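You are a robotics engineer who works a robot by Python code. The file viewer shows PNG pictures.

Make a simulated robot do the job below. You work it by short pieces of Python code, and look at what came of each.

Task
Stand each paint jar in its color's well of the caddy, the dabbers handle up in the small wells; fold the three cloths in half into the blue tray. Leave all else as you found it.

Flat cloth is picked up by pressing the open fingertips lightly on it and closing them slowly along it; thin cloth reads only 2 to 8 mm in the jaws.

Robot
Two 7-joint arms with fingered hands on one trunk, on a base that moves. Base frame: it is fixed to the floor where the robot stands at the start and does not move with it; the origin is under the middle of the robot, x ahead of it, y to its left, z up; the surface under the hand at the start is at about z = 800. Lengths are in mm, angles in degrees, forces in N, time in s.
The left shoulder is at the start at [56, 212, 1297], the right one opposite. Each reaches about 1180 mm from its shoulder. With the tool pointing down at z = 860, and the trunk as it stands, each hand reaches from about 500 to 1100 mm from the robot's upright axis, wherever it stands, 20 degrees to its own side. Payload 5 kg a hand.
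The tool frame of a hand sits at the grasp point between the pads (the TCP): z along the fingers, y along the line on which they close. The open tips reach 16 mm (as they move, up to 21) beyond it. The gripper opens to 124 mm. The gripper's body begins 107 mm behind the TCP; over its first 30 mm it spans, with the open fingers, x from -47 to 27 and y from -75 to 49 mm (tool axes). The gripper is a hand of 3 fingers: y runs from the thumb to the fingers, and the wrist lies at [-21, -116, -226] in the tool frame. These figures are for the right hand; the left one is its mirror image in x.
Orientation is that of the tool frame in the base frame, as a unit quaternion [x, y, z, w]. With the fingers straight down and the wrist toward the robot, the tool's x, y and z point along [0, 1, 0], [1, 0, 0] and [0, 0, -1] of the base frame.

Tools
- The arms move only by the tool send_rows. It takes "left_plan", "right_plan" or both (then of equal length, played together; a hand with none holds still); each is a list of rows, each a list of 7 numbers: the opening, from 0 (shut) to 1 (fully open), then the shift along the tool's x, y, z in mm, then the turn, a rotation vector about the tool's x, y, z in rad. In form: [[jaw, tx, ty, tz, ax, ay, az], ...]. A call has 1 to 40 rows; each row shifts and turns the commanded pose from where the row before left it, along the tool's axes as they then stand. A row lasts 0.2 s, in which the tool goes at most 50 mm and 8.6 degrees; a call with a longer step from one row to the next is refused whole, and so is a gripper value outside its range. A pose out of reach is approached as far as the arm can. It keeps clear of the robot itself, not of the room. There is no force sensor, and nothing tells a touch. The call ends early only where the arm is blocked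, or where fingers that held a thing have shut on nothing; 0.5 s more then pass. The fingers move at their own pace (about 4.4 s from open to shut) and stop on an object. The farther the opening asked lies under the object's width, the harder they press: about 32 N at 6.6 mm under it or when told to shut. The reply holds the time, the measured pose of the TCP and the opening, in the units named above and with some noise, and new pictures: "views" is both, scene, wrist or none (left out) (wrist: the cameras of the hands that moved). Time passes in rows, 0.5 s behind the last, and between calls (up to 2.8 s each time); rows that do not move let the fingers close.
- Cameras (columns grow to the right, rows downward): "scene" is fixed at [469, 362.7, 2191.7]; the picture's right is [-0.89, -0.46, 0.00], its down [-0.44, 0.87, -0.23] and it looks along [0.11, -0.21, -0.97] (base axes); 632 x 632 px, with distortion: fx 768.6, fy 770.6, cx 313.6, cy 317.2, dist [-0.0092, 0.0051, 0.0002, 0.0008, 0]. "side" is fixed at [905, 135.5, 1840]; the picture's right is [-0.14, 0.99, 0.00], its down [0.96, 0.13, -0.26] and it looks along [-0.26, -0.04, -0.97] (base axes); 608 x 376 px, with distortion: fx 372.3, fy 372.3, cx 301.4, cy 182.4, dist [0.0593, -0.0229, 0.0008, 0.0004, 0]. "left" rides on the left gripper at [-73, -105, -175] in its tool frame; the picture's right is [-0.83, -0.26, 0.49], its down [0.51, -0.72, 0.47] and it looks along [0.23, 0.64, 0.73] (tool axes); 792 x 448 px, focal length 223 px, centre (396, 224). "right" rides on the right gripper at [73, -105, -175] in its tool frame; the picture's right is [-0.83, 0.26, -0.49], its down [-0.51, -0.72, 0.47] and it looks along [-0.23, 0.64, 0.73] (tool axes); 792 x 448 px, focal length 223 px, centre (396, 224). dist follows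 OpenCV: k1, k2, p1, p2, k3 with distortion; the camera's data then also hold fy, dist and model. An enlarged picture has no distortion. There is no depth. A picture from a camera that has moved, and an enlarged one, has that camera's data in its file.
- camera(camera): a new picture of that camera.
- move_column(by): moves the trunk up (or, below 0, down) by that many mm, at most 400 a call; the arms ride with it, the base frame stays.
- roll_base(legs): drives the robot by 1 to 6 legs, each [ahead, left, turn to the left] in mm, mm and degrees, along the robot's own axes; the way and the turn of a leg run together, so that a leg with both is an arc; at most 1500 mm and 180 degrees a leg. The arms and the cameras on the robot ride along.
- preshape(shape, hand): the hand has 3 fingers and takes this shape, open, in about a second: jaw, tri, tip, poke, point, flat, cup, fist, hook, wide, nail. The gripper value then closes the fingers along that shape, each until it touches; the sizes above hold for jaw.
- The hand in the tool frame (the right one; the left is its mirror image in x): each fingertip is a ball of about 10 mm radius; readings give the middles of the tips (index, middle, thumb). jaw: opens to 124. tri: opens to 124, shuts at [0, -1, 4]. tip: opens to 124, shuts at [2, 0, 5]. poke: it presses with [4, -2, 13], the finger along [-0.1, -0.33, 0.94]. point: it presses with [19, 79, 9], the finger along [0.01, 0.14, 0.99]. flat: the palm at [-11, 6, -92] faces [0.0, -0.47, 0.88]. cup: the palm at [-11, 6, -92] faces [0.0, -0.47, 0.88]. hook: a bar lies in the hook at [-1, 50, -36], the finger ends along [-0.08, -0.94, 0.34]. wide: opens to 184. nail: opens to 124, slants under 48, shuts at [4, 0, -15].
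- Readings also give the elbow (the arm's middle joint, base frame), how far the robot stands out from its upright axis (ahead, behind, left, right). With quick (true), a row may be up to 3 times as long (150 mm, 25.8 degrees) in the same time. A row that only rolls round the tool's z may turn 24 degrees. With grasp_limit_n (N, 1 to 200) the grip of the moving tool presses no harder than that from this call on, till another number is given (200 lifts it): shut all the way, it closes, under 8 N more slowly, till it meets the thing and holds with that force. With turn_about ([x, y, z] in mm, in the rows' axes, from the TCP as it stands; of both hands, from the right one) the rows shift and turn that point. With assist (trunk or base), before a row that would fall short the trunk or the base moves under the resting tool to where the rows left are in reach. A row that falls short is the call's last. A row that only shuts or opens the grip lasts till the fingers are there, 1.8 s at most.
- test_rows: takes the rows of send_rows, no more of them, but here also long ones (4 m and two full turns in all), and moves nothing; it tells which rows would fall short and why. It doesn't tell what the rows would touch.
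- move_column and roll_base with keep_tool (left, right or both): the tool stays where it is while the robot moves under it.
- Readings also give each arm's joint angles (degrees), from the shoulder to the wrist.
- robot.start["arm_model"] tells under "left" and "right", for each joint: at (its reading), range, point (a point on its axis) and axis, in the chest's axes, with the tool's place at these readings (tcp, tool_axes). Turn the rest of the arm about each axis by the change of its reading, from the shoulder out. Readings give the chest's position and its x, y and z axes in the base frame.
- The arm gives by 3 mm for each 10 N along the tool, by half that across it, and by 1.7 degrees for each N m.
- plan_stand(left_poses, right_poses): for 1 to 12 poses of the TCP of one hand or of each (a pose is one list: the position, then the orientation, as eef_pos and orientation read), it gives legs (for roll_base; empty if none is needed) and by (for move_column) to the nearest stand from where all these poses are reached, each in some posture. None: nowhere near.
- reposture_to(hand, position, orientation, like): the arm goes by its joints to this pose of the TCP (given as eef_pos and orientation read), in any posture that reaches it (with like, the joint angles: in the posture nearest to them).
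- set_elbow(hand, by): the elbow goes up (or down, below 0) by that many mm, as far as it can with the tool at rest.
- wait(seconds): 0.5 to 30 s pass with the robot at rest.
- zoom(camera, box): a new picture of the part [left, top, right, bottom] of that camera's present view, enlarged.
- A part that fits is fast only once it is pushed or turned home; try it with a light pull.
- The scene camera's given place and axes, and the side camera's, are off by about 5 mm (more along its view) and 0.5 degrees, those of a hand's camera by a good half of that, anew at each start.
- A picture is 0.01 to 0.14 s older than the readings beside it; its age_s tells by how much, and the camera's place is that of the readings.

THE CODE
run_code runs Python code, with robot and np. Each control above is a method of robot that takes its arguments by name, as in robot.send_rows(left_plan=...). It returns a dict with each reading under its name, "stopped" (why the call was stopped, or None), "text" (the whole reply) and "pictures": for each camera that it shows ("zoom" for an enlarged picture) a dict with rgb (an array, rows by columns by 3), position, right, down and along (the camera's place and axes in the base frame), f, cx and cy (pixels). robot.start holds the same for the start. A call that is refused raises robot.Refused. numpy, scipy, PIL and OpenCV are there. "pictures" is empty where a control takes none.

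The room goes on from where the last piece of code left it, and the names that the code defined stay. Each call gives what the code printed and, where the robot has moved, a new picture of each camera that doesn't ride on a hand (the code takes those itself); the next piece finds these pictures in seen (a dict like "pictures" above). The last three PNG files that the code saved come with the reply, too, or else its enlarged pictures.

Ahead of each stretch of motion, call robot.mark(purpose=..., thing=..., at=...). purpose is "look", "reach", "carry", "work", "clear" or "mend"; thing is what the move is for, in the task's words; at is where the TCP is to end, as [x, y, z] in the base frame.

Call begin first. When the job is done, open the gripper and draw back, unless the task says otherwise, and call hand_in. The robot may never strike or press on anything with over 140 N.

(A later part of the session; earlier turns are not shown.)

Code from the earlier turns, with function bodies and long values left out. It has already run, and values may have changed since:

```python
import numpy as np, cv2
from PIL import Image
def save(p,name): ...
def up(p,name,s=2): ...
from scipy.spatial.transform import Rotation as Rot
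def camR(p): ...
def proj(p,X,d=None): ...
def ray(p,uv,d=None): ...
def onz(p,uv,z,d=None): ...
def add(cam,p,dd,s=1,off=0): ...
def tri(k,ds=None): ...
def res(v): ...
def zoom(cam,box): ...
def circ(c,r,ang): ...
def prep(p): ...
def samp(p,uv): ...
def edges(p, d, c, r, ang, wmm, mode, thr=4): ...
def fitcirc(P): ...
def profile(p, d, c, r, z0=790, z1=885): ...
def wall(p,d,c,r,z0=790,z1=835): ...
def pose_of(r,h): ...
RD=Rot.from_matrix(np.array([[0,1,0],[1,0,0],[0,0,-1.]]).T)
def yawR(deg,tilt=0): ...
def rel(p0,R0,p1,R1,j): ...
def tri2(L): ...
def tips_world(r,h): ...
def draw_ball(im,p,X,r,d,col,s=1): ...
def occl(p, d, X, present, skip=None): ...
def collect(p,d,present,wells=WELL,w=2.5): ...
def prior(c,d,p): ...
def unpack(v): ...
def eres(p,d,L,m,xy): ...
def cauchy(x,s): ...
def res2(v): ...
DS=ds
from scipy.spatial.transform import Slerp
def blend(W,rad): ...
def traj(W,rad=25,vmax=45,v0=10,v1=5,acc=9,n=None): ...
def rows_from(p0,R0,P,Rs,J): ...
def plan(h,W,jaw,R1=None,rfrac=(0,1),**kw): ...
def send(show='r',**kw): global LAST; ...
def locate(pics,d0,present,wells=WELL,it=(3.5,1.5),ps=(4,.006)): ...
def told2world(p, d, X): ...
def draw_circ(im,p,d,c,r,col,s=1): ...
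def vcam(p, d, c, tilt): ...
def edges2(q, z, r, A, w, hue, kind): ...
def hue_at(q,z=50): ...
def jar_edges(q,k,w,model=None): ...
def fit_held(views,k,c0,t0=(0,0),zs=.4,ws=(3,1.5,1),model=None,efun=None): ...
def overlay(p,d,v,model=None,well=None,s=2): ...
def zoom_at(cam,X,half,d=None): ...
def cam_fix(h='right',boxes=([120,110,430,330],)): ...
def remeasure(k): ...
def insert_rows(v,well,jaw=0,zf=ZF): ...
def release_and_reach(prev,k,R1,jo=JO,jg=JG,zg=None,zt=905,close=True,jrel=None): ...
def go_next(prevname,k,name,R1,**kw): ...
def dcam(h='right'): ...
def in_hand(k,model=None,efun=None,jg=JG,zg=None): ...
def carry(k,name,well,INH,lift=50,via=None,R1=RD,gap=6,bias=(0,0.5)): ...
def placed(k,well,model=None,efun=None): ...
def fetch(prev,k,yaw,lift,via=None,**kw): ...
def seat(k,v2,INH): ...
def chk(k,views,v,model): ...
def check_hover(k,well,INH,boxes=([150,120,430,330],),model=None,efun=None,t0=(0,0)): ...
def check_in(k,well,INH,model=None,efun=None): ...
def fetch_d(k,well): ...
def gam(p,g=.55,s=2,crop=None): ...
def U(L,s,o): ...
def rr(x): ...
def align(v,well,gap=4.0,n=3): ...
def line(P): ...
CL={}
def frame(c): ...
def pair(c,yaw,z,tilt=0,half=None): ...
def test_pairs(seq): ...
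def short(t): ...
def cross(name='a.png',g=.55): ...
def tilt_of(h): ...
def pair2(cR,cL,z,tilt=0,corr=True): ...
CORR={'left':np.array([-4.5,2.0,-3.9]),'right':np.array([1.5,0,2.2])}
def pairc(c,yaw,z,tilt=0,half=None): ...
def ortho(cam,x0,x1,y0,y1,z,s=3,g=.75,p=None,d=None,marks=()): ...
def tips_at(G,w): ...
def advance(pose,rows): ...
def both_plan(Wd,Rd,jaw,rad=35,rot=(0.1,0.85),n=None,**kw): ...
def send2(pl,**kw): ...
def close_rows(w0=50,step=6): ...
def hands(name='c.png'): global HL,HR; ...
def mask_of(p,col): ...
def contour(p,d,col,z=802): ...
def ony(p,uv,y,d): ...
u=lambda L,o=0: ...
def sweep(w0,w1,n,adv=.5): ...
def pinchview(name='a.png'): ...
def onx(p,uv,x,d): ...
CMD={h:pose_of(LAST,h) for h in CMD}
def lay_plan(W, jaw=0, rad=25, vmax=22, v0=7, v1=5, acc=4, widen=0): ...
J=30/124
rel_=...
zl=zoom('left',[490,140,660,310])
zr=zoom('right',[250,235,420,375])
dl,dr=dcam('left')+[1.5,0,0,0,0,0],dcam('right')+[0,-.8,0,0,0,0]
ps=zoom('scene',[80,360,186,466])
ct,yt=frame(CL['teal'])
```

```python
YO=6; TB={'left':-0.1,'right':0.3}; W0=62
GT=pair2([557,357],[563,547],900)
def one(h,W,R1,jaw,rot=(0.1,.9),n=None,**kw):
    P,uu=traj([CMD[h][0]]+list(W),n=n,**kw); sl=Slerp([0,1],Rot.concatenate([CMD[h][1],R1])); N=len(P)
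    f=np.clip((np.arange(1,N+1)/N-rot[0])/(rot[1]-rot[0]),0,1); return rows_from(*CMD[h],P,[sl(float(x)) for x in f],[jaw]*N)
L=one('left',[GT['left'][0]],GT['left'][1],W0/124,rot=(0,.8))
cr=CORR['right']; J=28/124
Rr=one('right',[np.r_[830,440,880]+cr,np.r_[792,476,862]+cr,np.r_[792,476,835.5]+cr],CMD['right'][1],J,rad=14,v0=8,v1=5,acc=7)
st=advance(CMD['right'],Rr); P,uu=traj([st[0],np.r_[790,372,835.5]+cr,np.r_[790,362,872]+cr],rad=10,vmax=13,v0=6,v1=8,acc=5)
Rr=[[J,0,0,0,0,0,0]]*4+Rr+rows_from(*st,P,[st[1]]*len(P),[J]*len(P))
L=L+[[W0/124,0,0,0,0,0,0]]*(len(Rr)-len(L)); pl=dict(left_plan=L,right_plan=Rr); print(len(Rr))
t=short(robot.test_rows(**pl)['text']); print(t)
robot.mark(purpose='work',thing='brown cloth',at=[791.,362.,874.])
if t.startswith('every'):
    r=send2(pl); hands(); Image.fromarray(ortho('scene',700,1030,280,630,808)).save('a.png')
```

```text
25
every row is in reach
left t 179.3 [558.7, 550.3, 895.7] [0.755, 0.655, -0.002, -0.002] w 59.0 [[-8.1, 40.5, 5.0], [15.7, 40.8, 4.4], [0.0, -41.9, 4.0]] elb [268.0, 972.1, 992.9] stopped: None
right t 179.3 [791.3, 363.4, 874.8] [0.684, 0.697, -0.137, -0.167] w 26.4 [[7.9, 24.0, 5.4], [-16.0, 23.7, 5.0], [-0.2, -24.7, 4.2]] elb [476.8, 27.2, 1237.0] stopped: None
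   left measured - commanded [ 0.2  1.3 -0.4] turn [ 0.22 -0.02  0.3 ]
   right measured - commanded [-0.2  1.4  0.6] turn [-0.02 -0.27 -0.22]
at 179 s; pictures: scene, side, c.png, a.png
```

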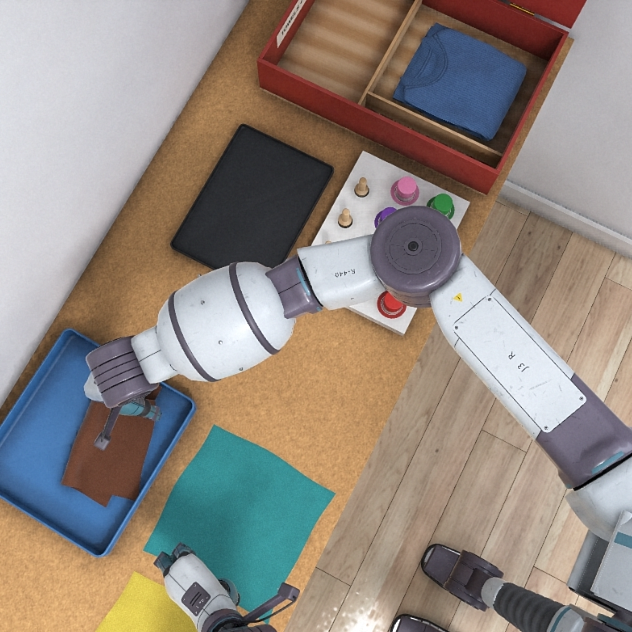

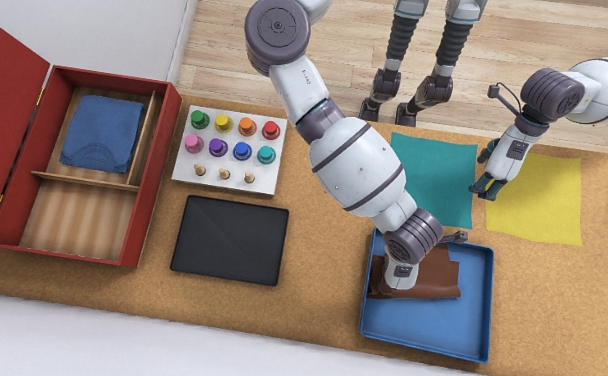

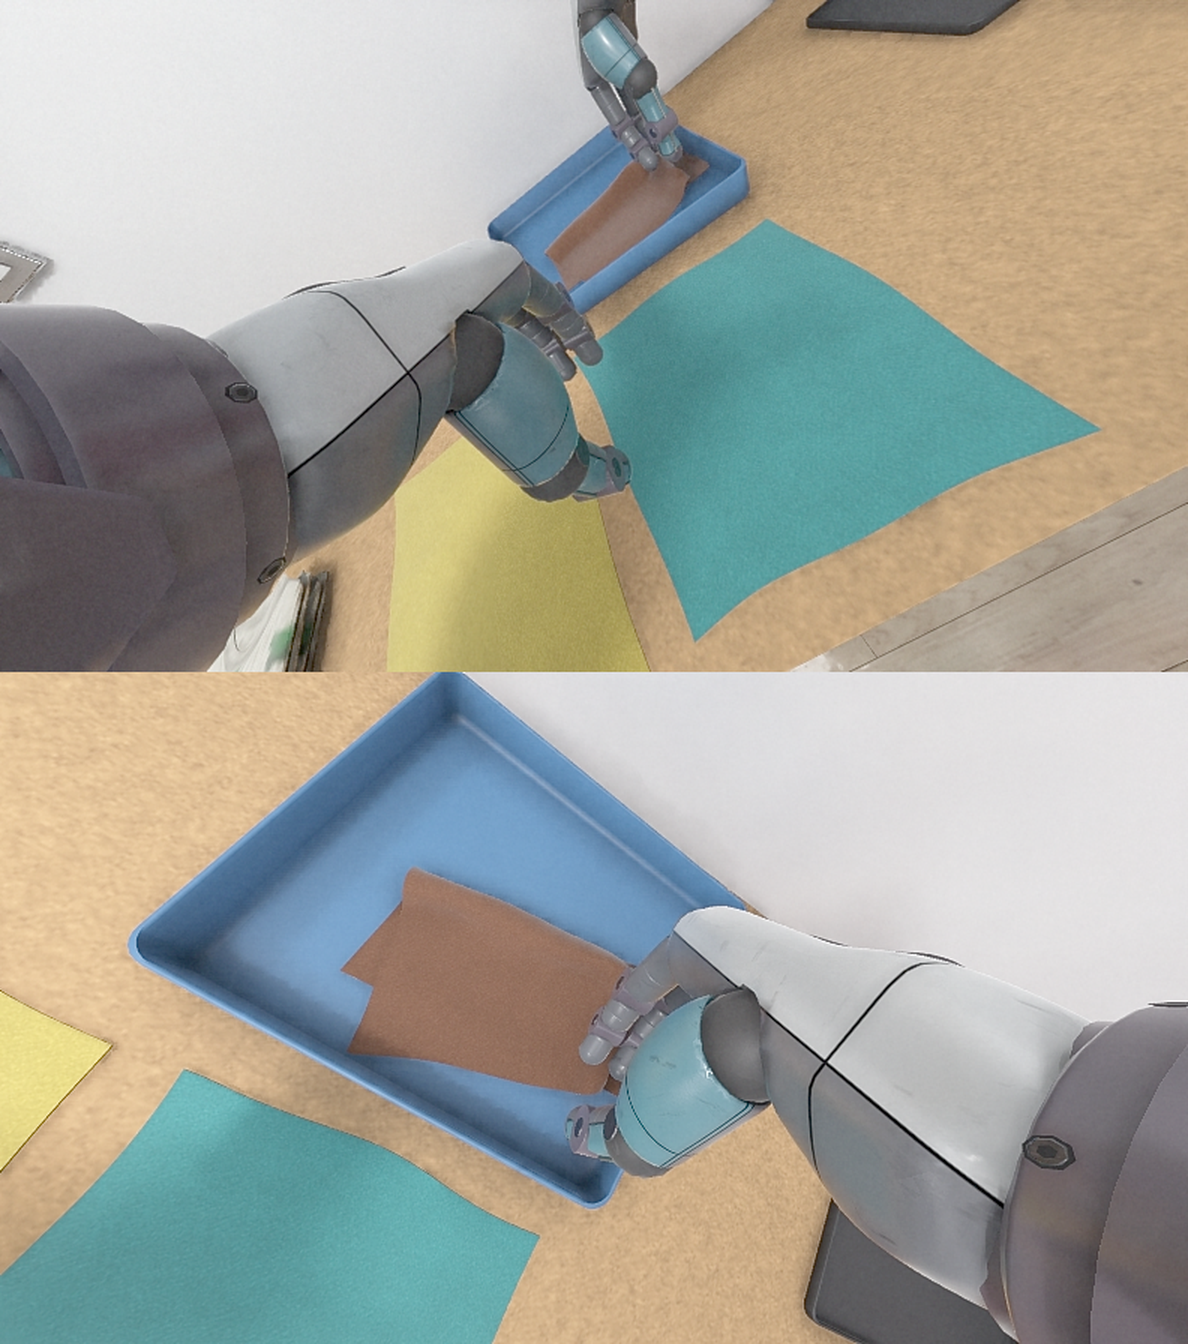

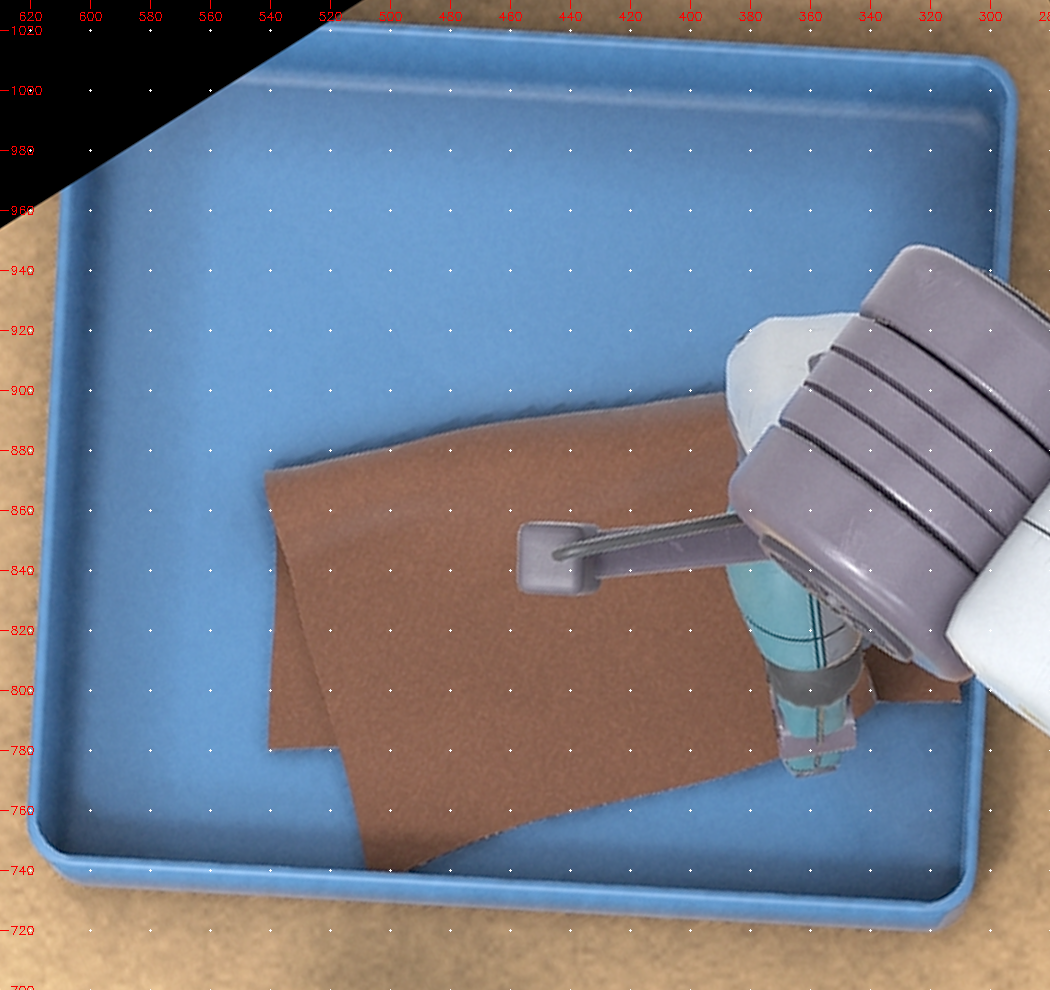

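```python
zl=zoom('left',[350,70,490,200]); zr=zoom('right',[215,120,440,300])
Image.fromarray(gam(zl,.7,2)).save('a.png'); Image.fromarray(gam(zr,.7,2)).save('b.png'); Image.fromarray(ortho('side',700,960,280,600,808,s=3.5)).save('c.png')
```

```text
at 179 s; pictures: a.png, b.png, c.png
```

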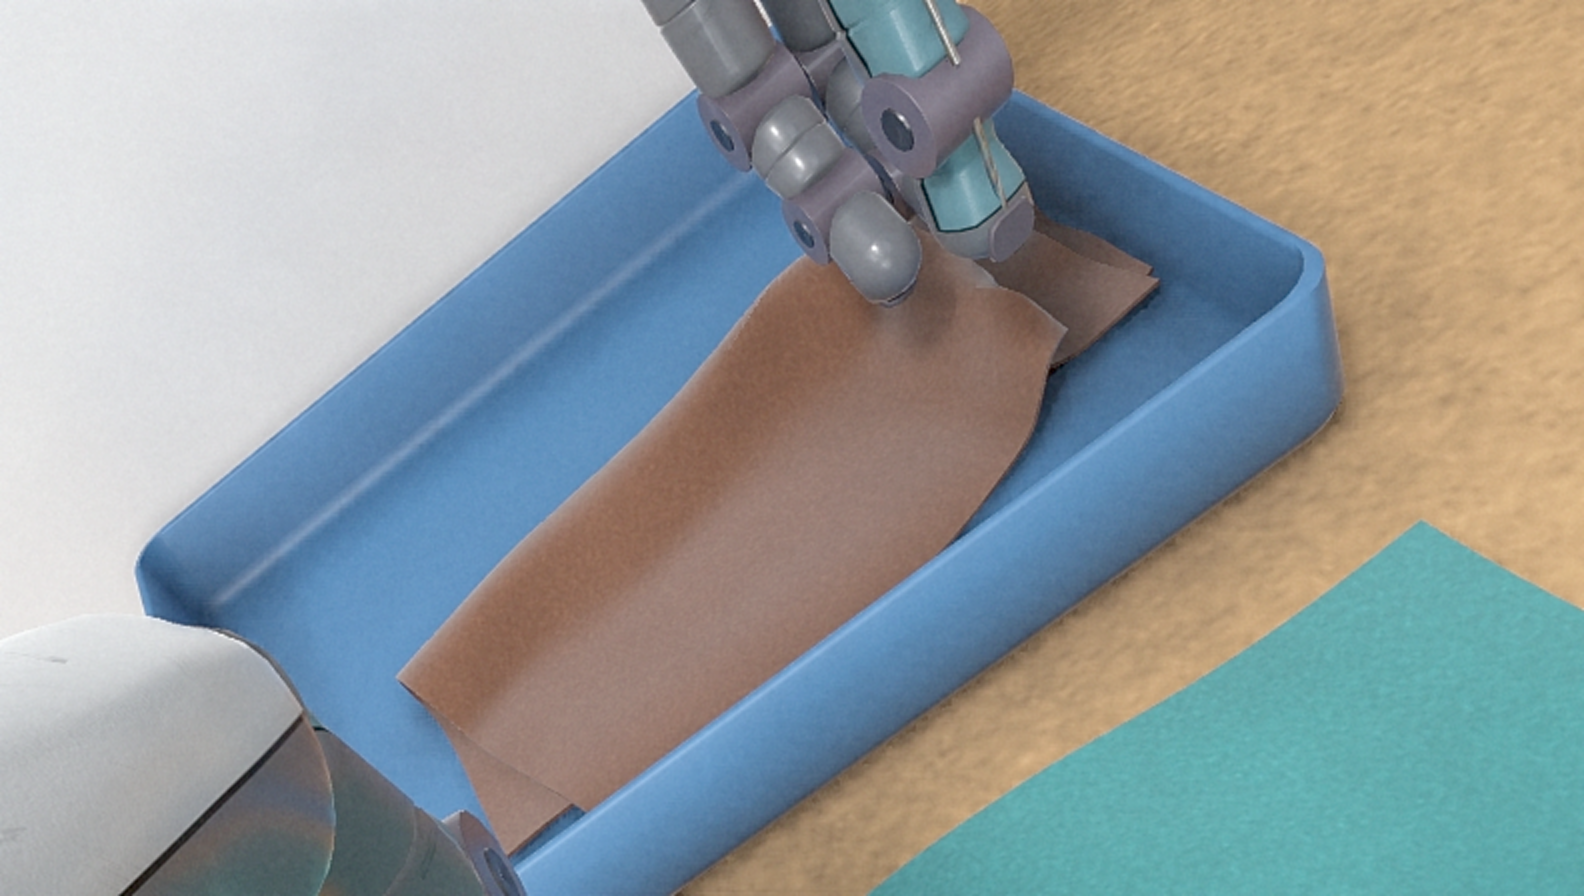

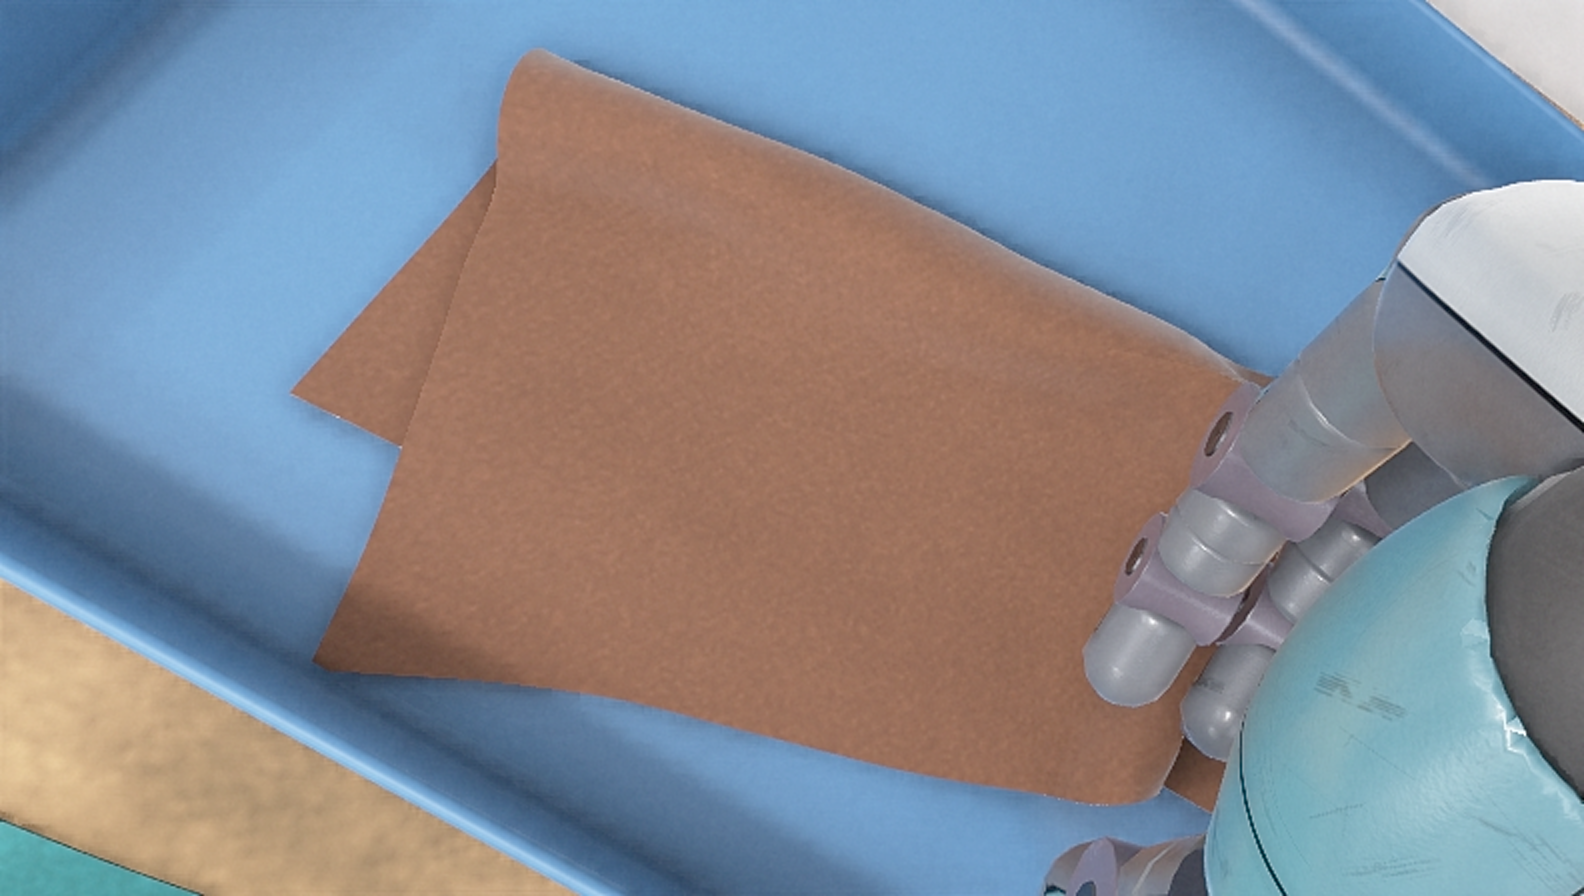

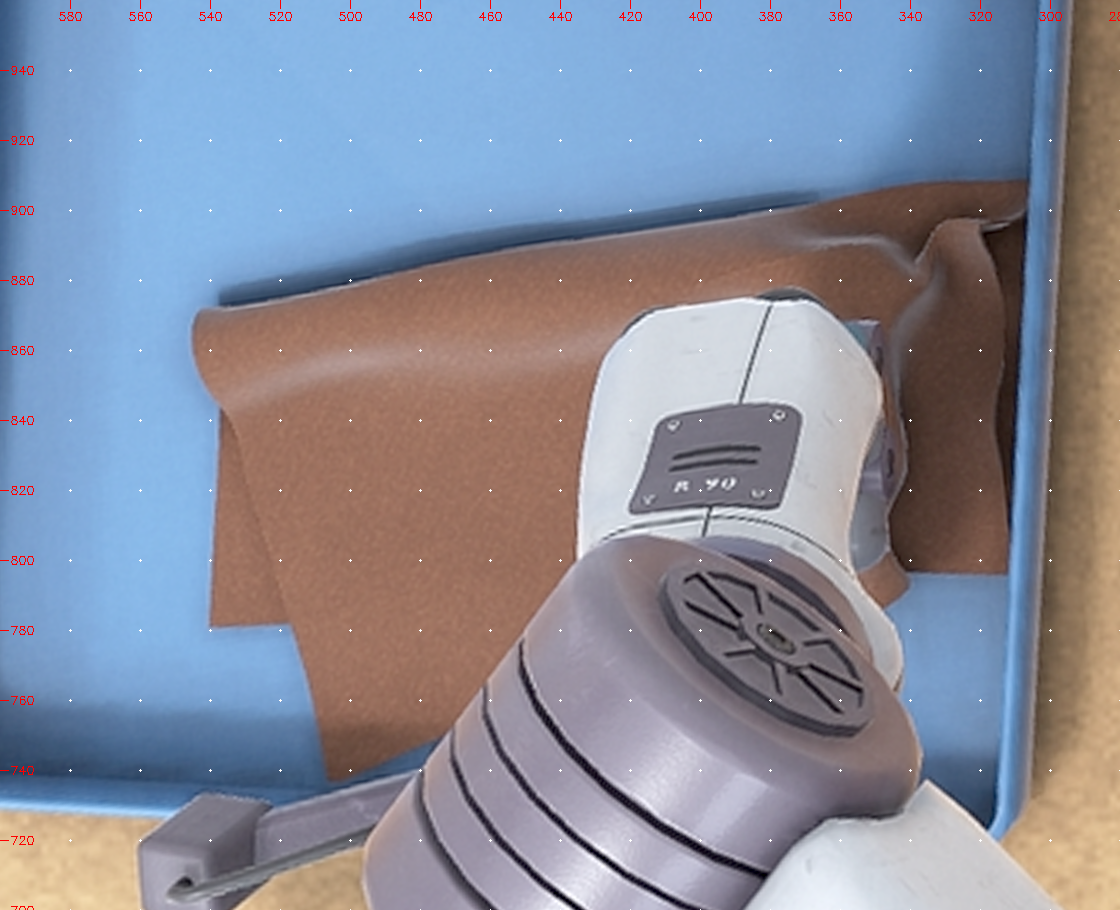

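```python
a=ortho('side',690,1030,270,640,810,s=2.5); b=ortho('scene',690,1030,270,640,810,s=2.5)
Image.fromarray(np.hstack([a,b])).save('a.png')
p=robot.camera(camera='scene')['pictures']['scene']; up(p,'b.png')
hands()
```

```text
at 179 s; pictures: a.png, b.png, c.png
```

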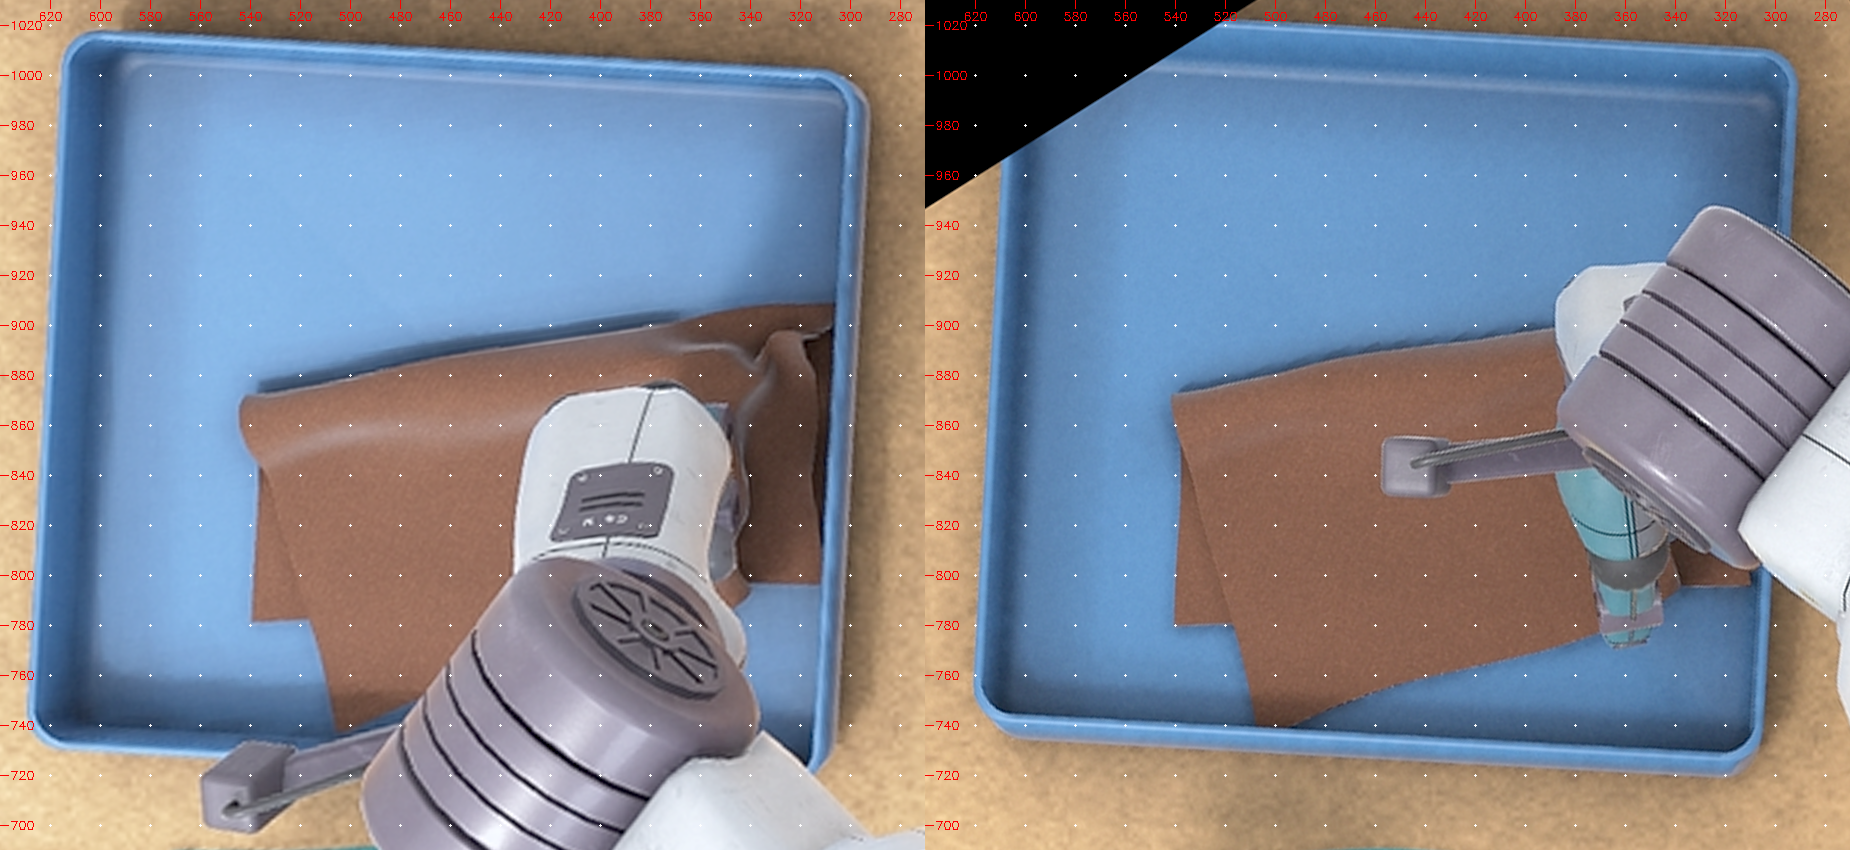

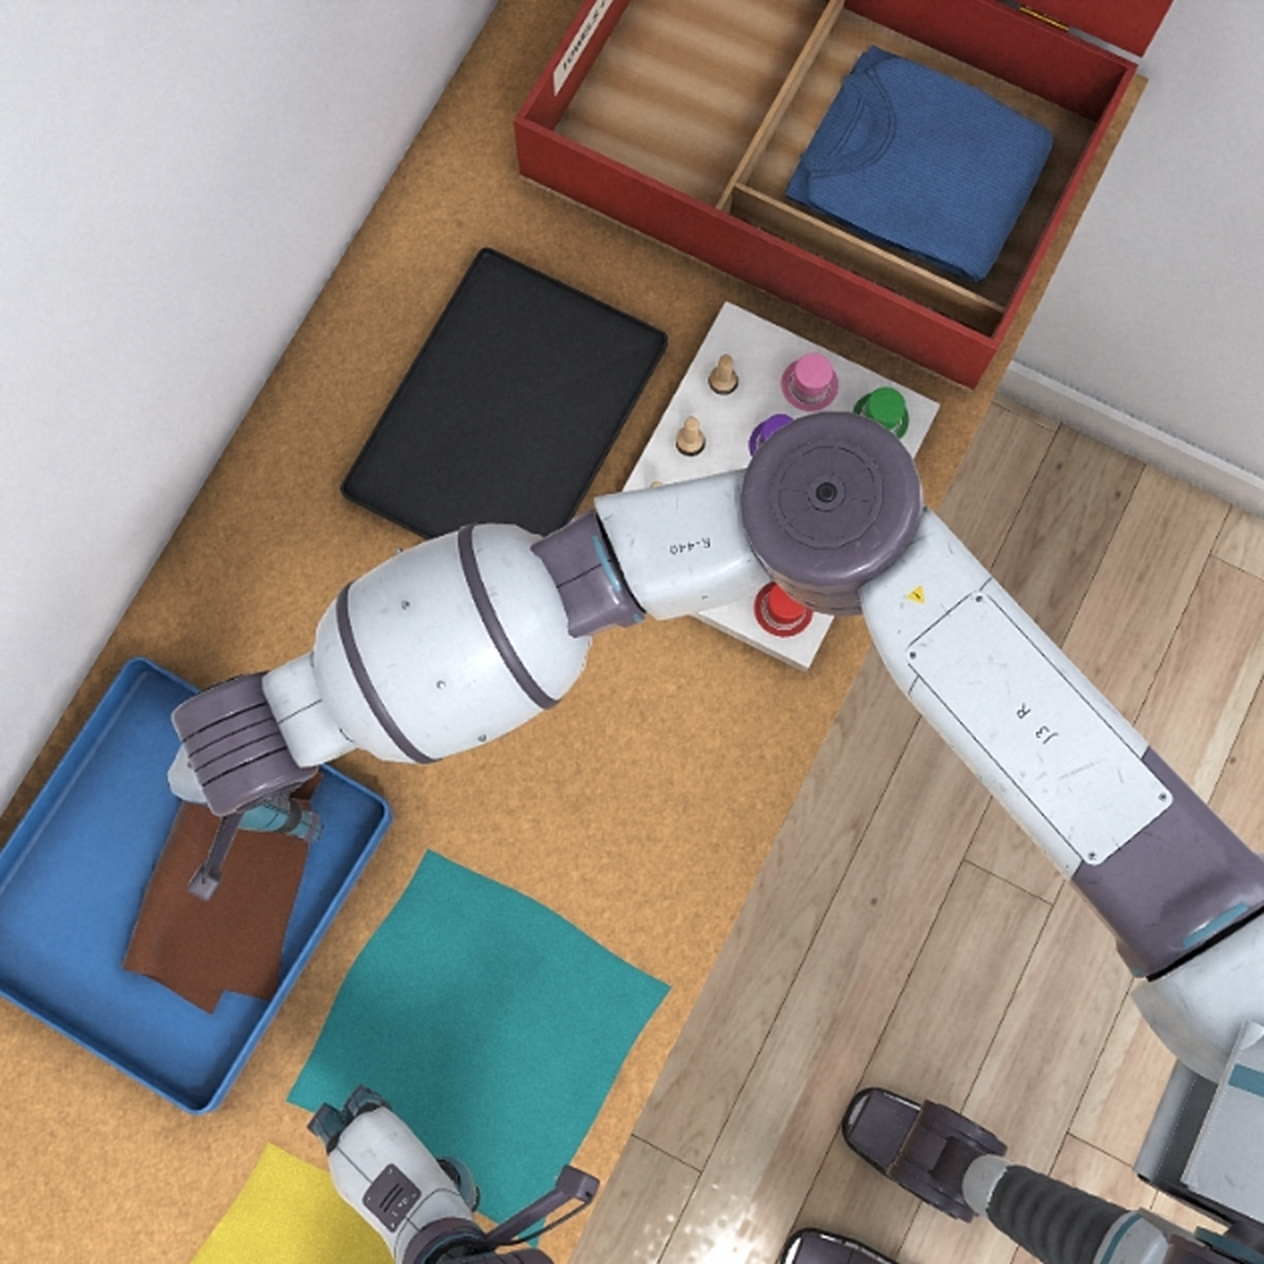

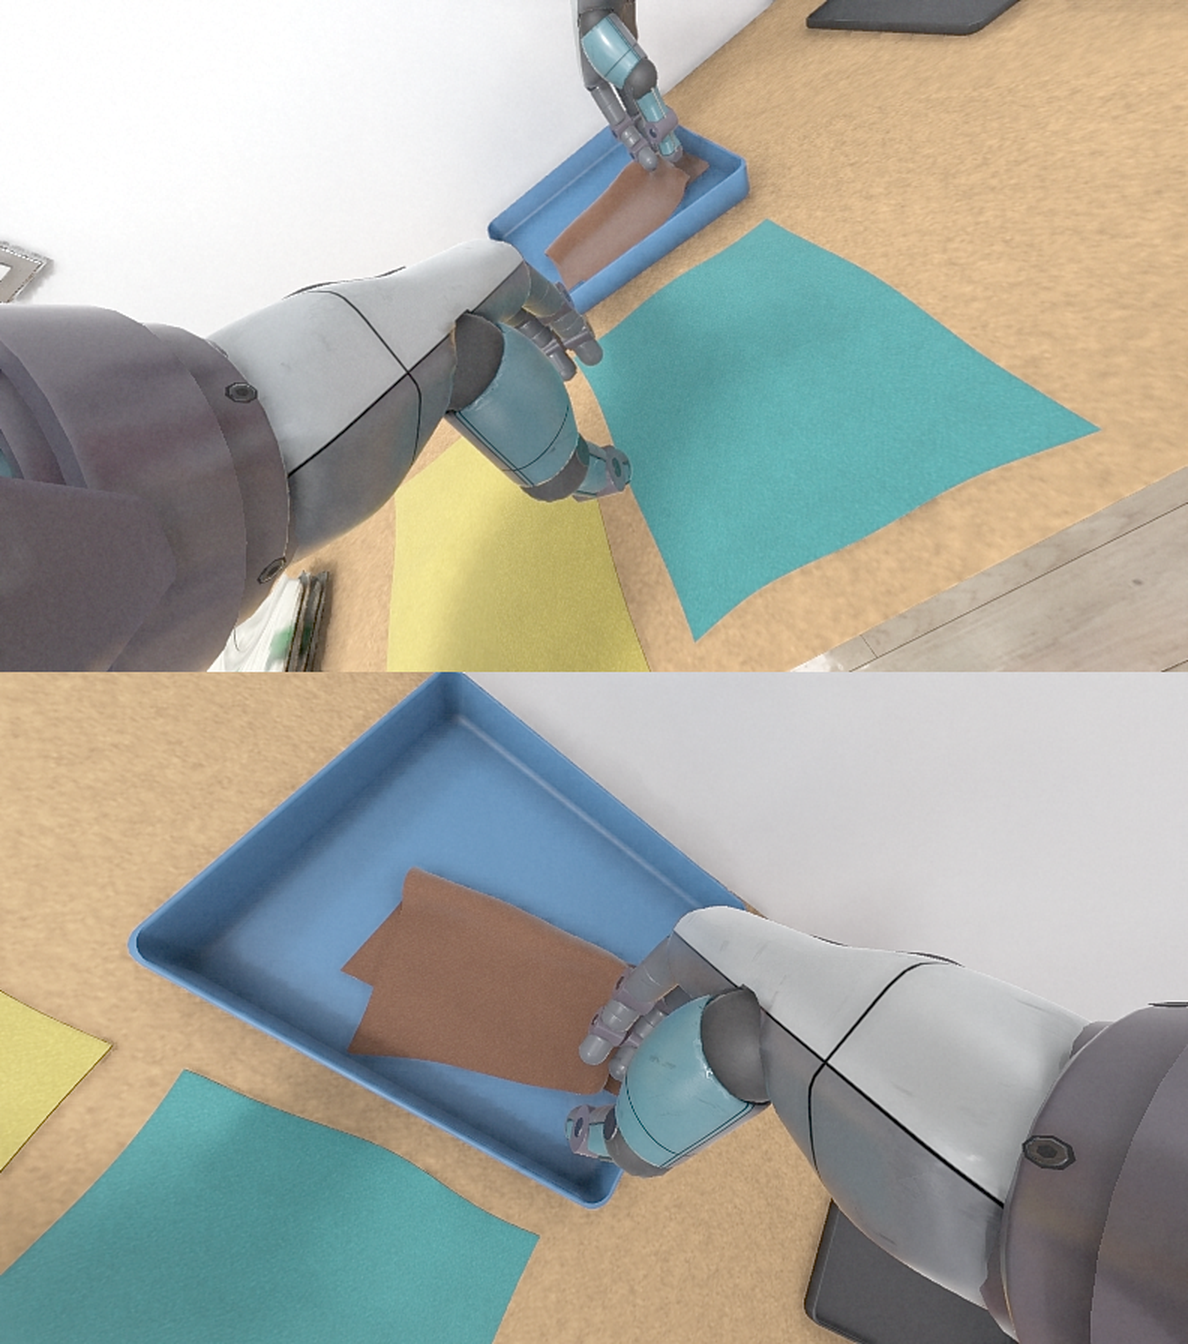

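```python
def Ry(yaw,tilt=0): return Rot.from_euler('z',yaw,degrees=True)*Rot.from_euler('y',-tilt,degrees=True)*RD
cR=CORR['right']
rows=one('right',[np.array([803,440,880])+cR,np.array([813,496,858])+cR,np.array([813,496,830])+cR],Ry(12),14/124,rad=25,vmax=28,v0=8,v1=4,acc=5,rot=(0,.8))
print(len(rows)); print(short(robot.test_rows(right_plan=rows)['text']))
# views of the left corners
p=zoom_at('right',[800,500,810],80,dcam('right')); Image.fromarray(gam(p,.7,1)).save('a.png')
a=ortho('right',700,930,380,600,809,s=3); Image.fromarray(a).save('b.png')
```

```text
10
every row is in reach
at 179 s; pictures: scene, side, a.png, b.png
```

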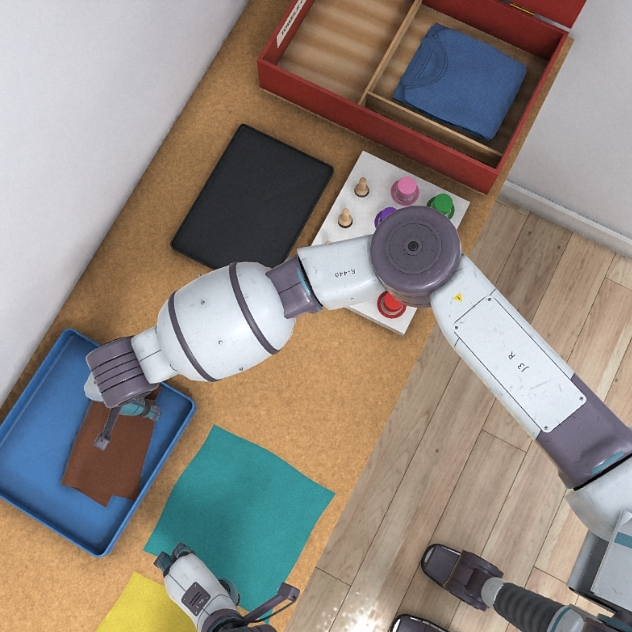

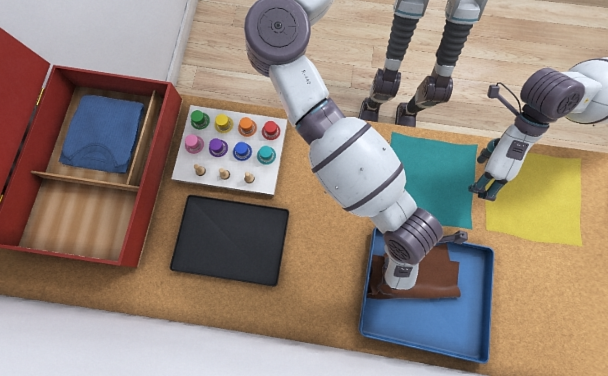

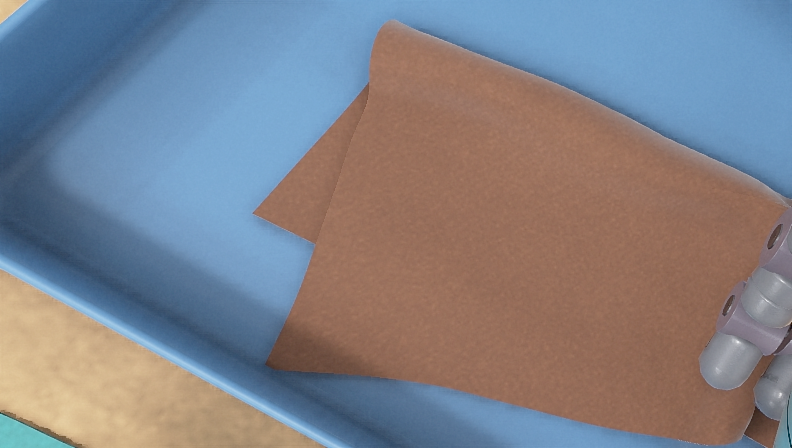

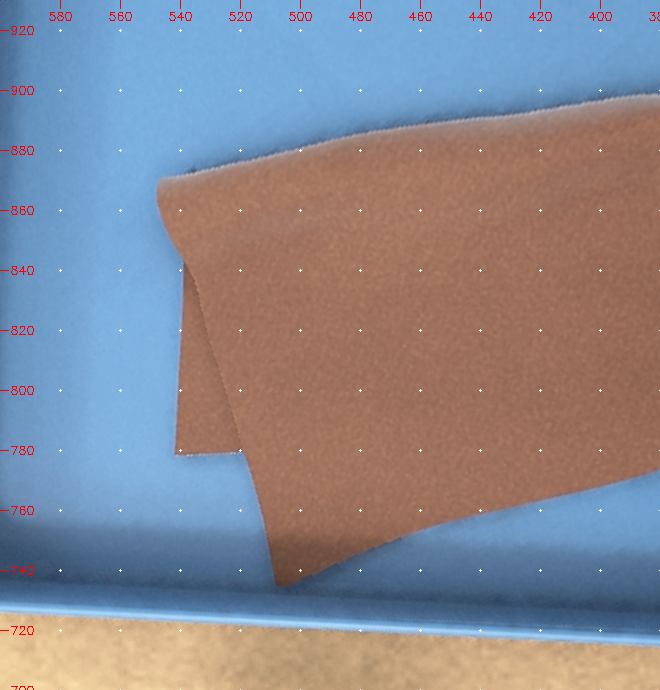

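```python
robot.mark(purpose='mend',thing='brown cloth',at=[814.5,496,826])
rows=one('right',[np.array([803,440,880])+cR,np.array([813,496,858])+cR,np.array([813,496,824])+cR],Ry(12),14/124,rad=25,vmax=28,v0=8,v1=2.5,acc=4,rot=(0,.7))
r=send2({'right_plan':rows},views='none')
hands()
p=zoom_at('left',[813,496,815],35,dcam('left')); q=zoom_at('right',[813,510,812],60,dcam('right'))
Image.fromarray(np.vstack([gam(p,.6,1),gam(q,.6,1)])).save('a.png')
a=ortho('side',690,1030,270,640,810,s=2.5); b=ortho('scene',690,1030,270,640,810,s=2.5)
Image.fromarray(np.hstack([a,b])).save('b.png')
```

```text
right t 181.8 [813.6, 497.5, 825.9] [0.628, 0.778, 0.0, 0.002] w 13.3 [[7.5, 15.9, 4.7], [-15.8, 17.1, 5.4], [0.5, -17.3, 4.8]] elb [498.0, 90.0, 1199.0] stopped: None
   right measured - commanded [-0.9  1.5 -0.3] turn [-0.14 -0.18 -0.18]
at 182 s; pictures: scene, side, c.png, a.png, b.png
```

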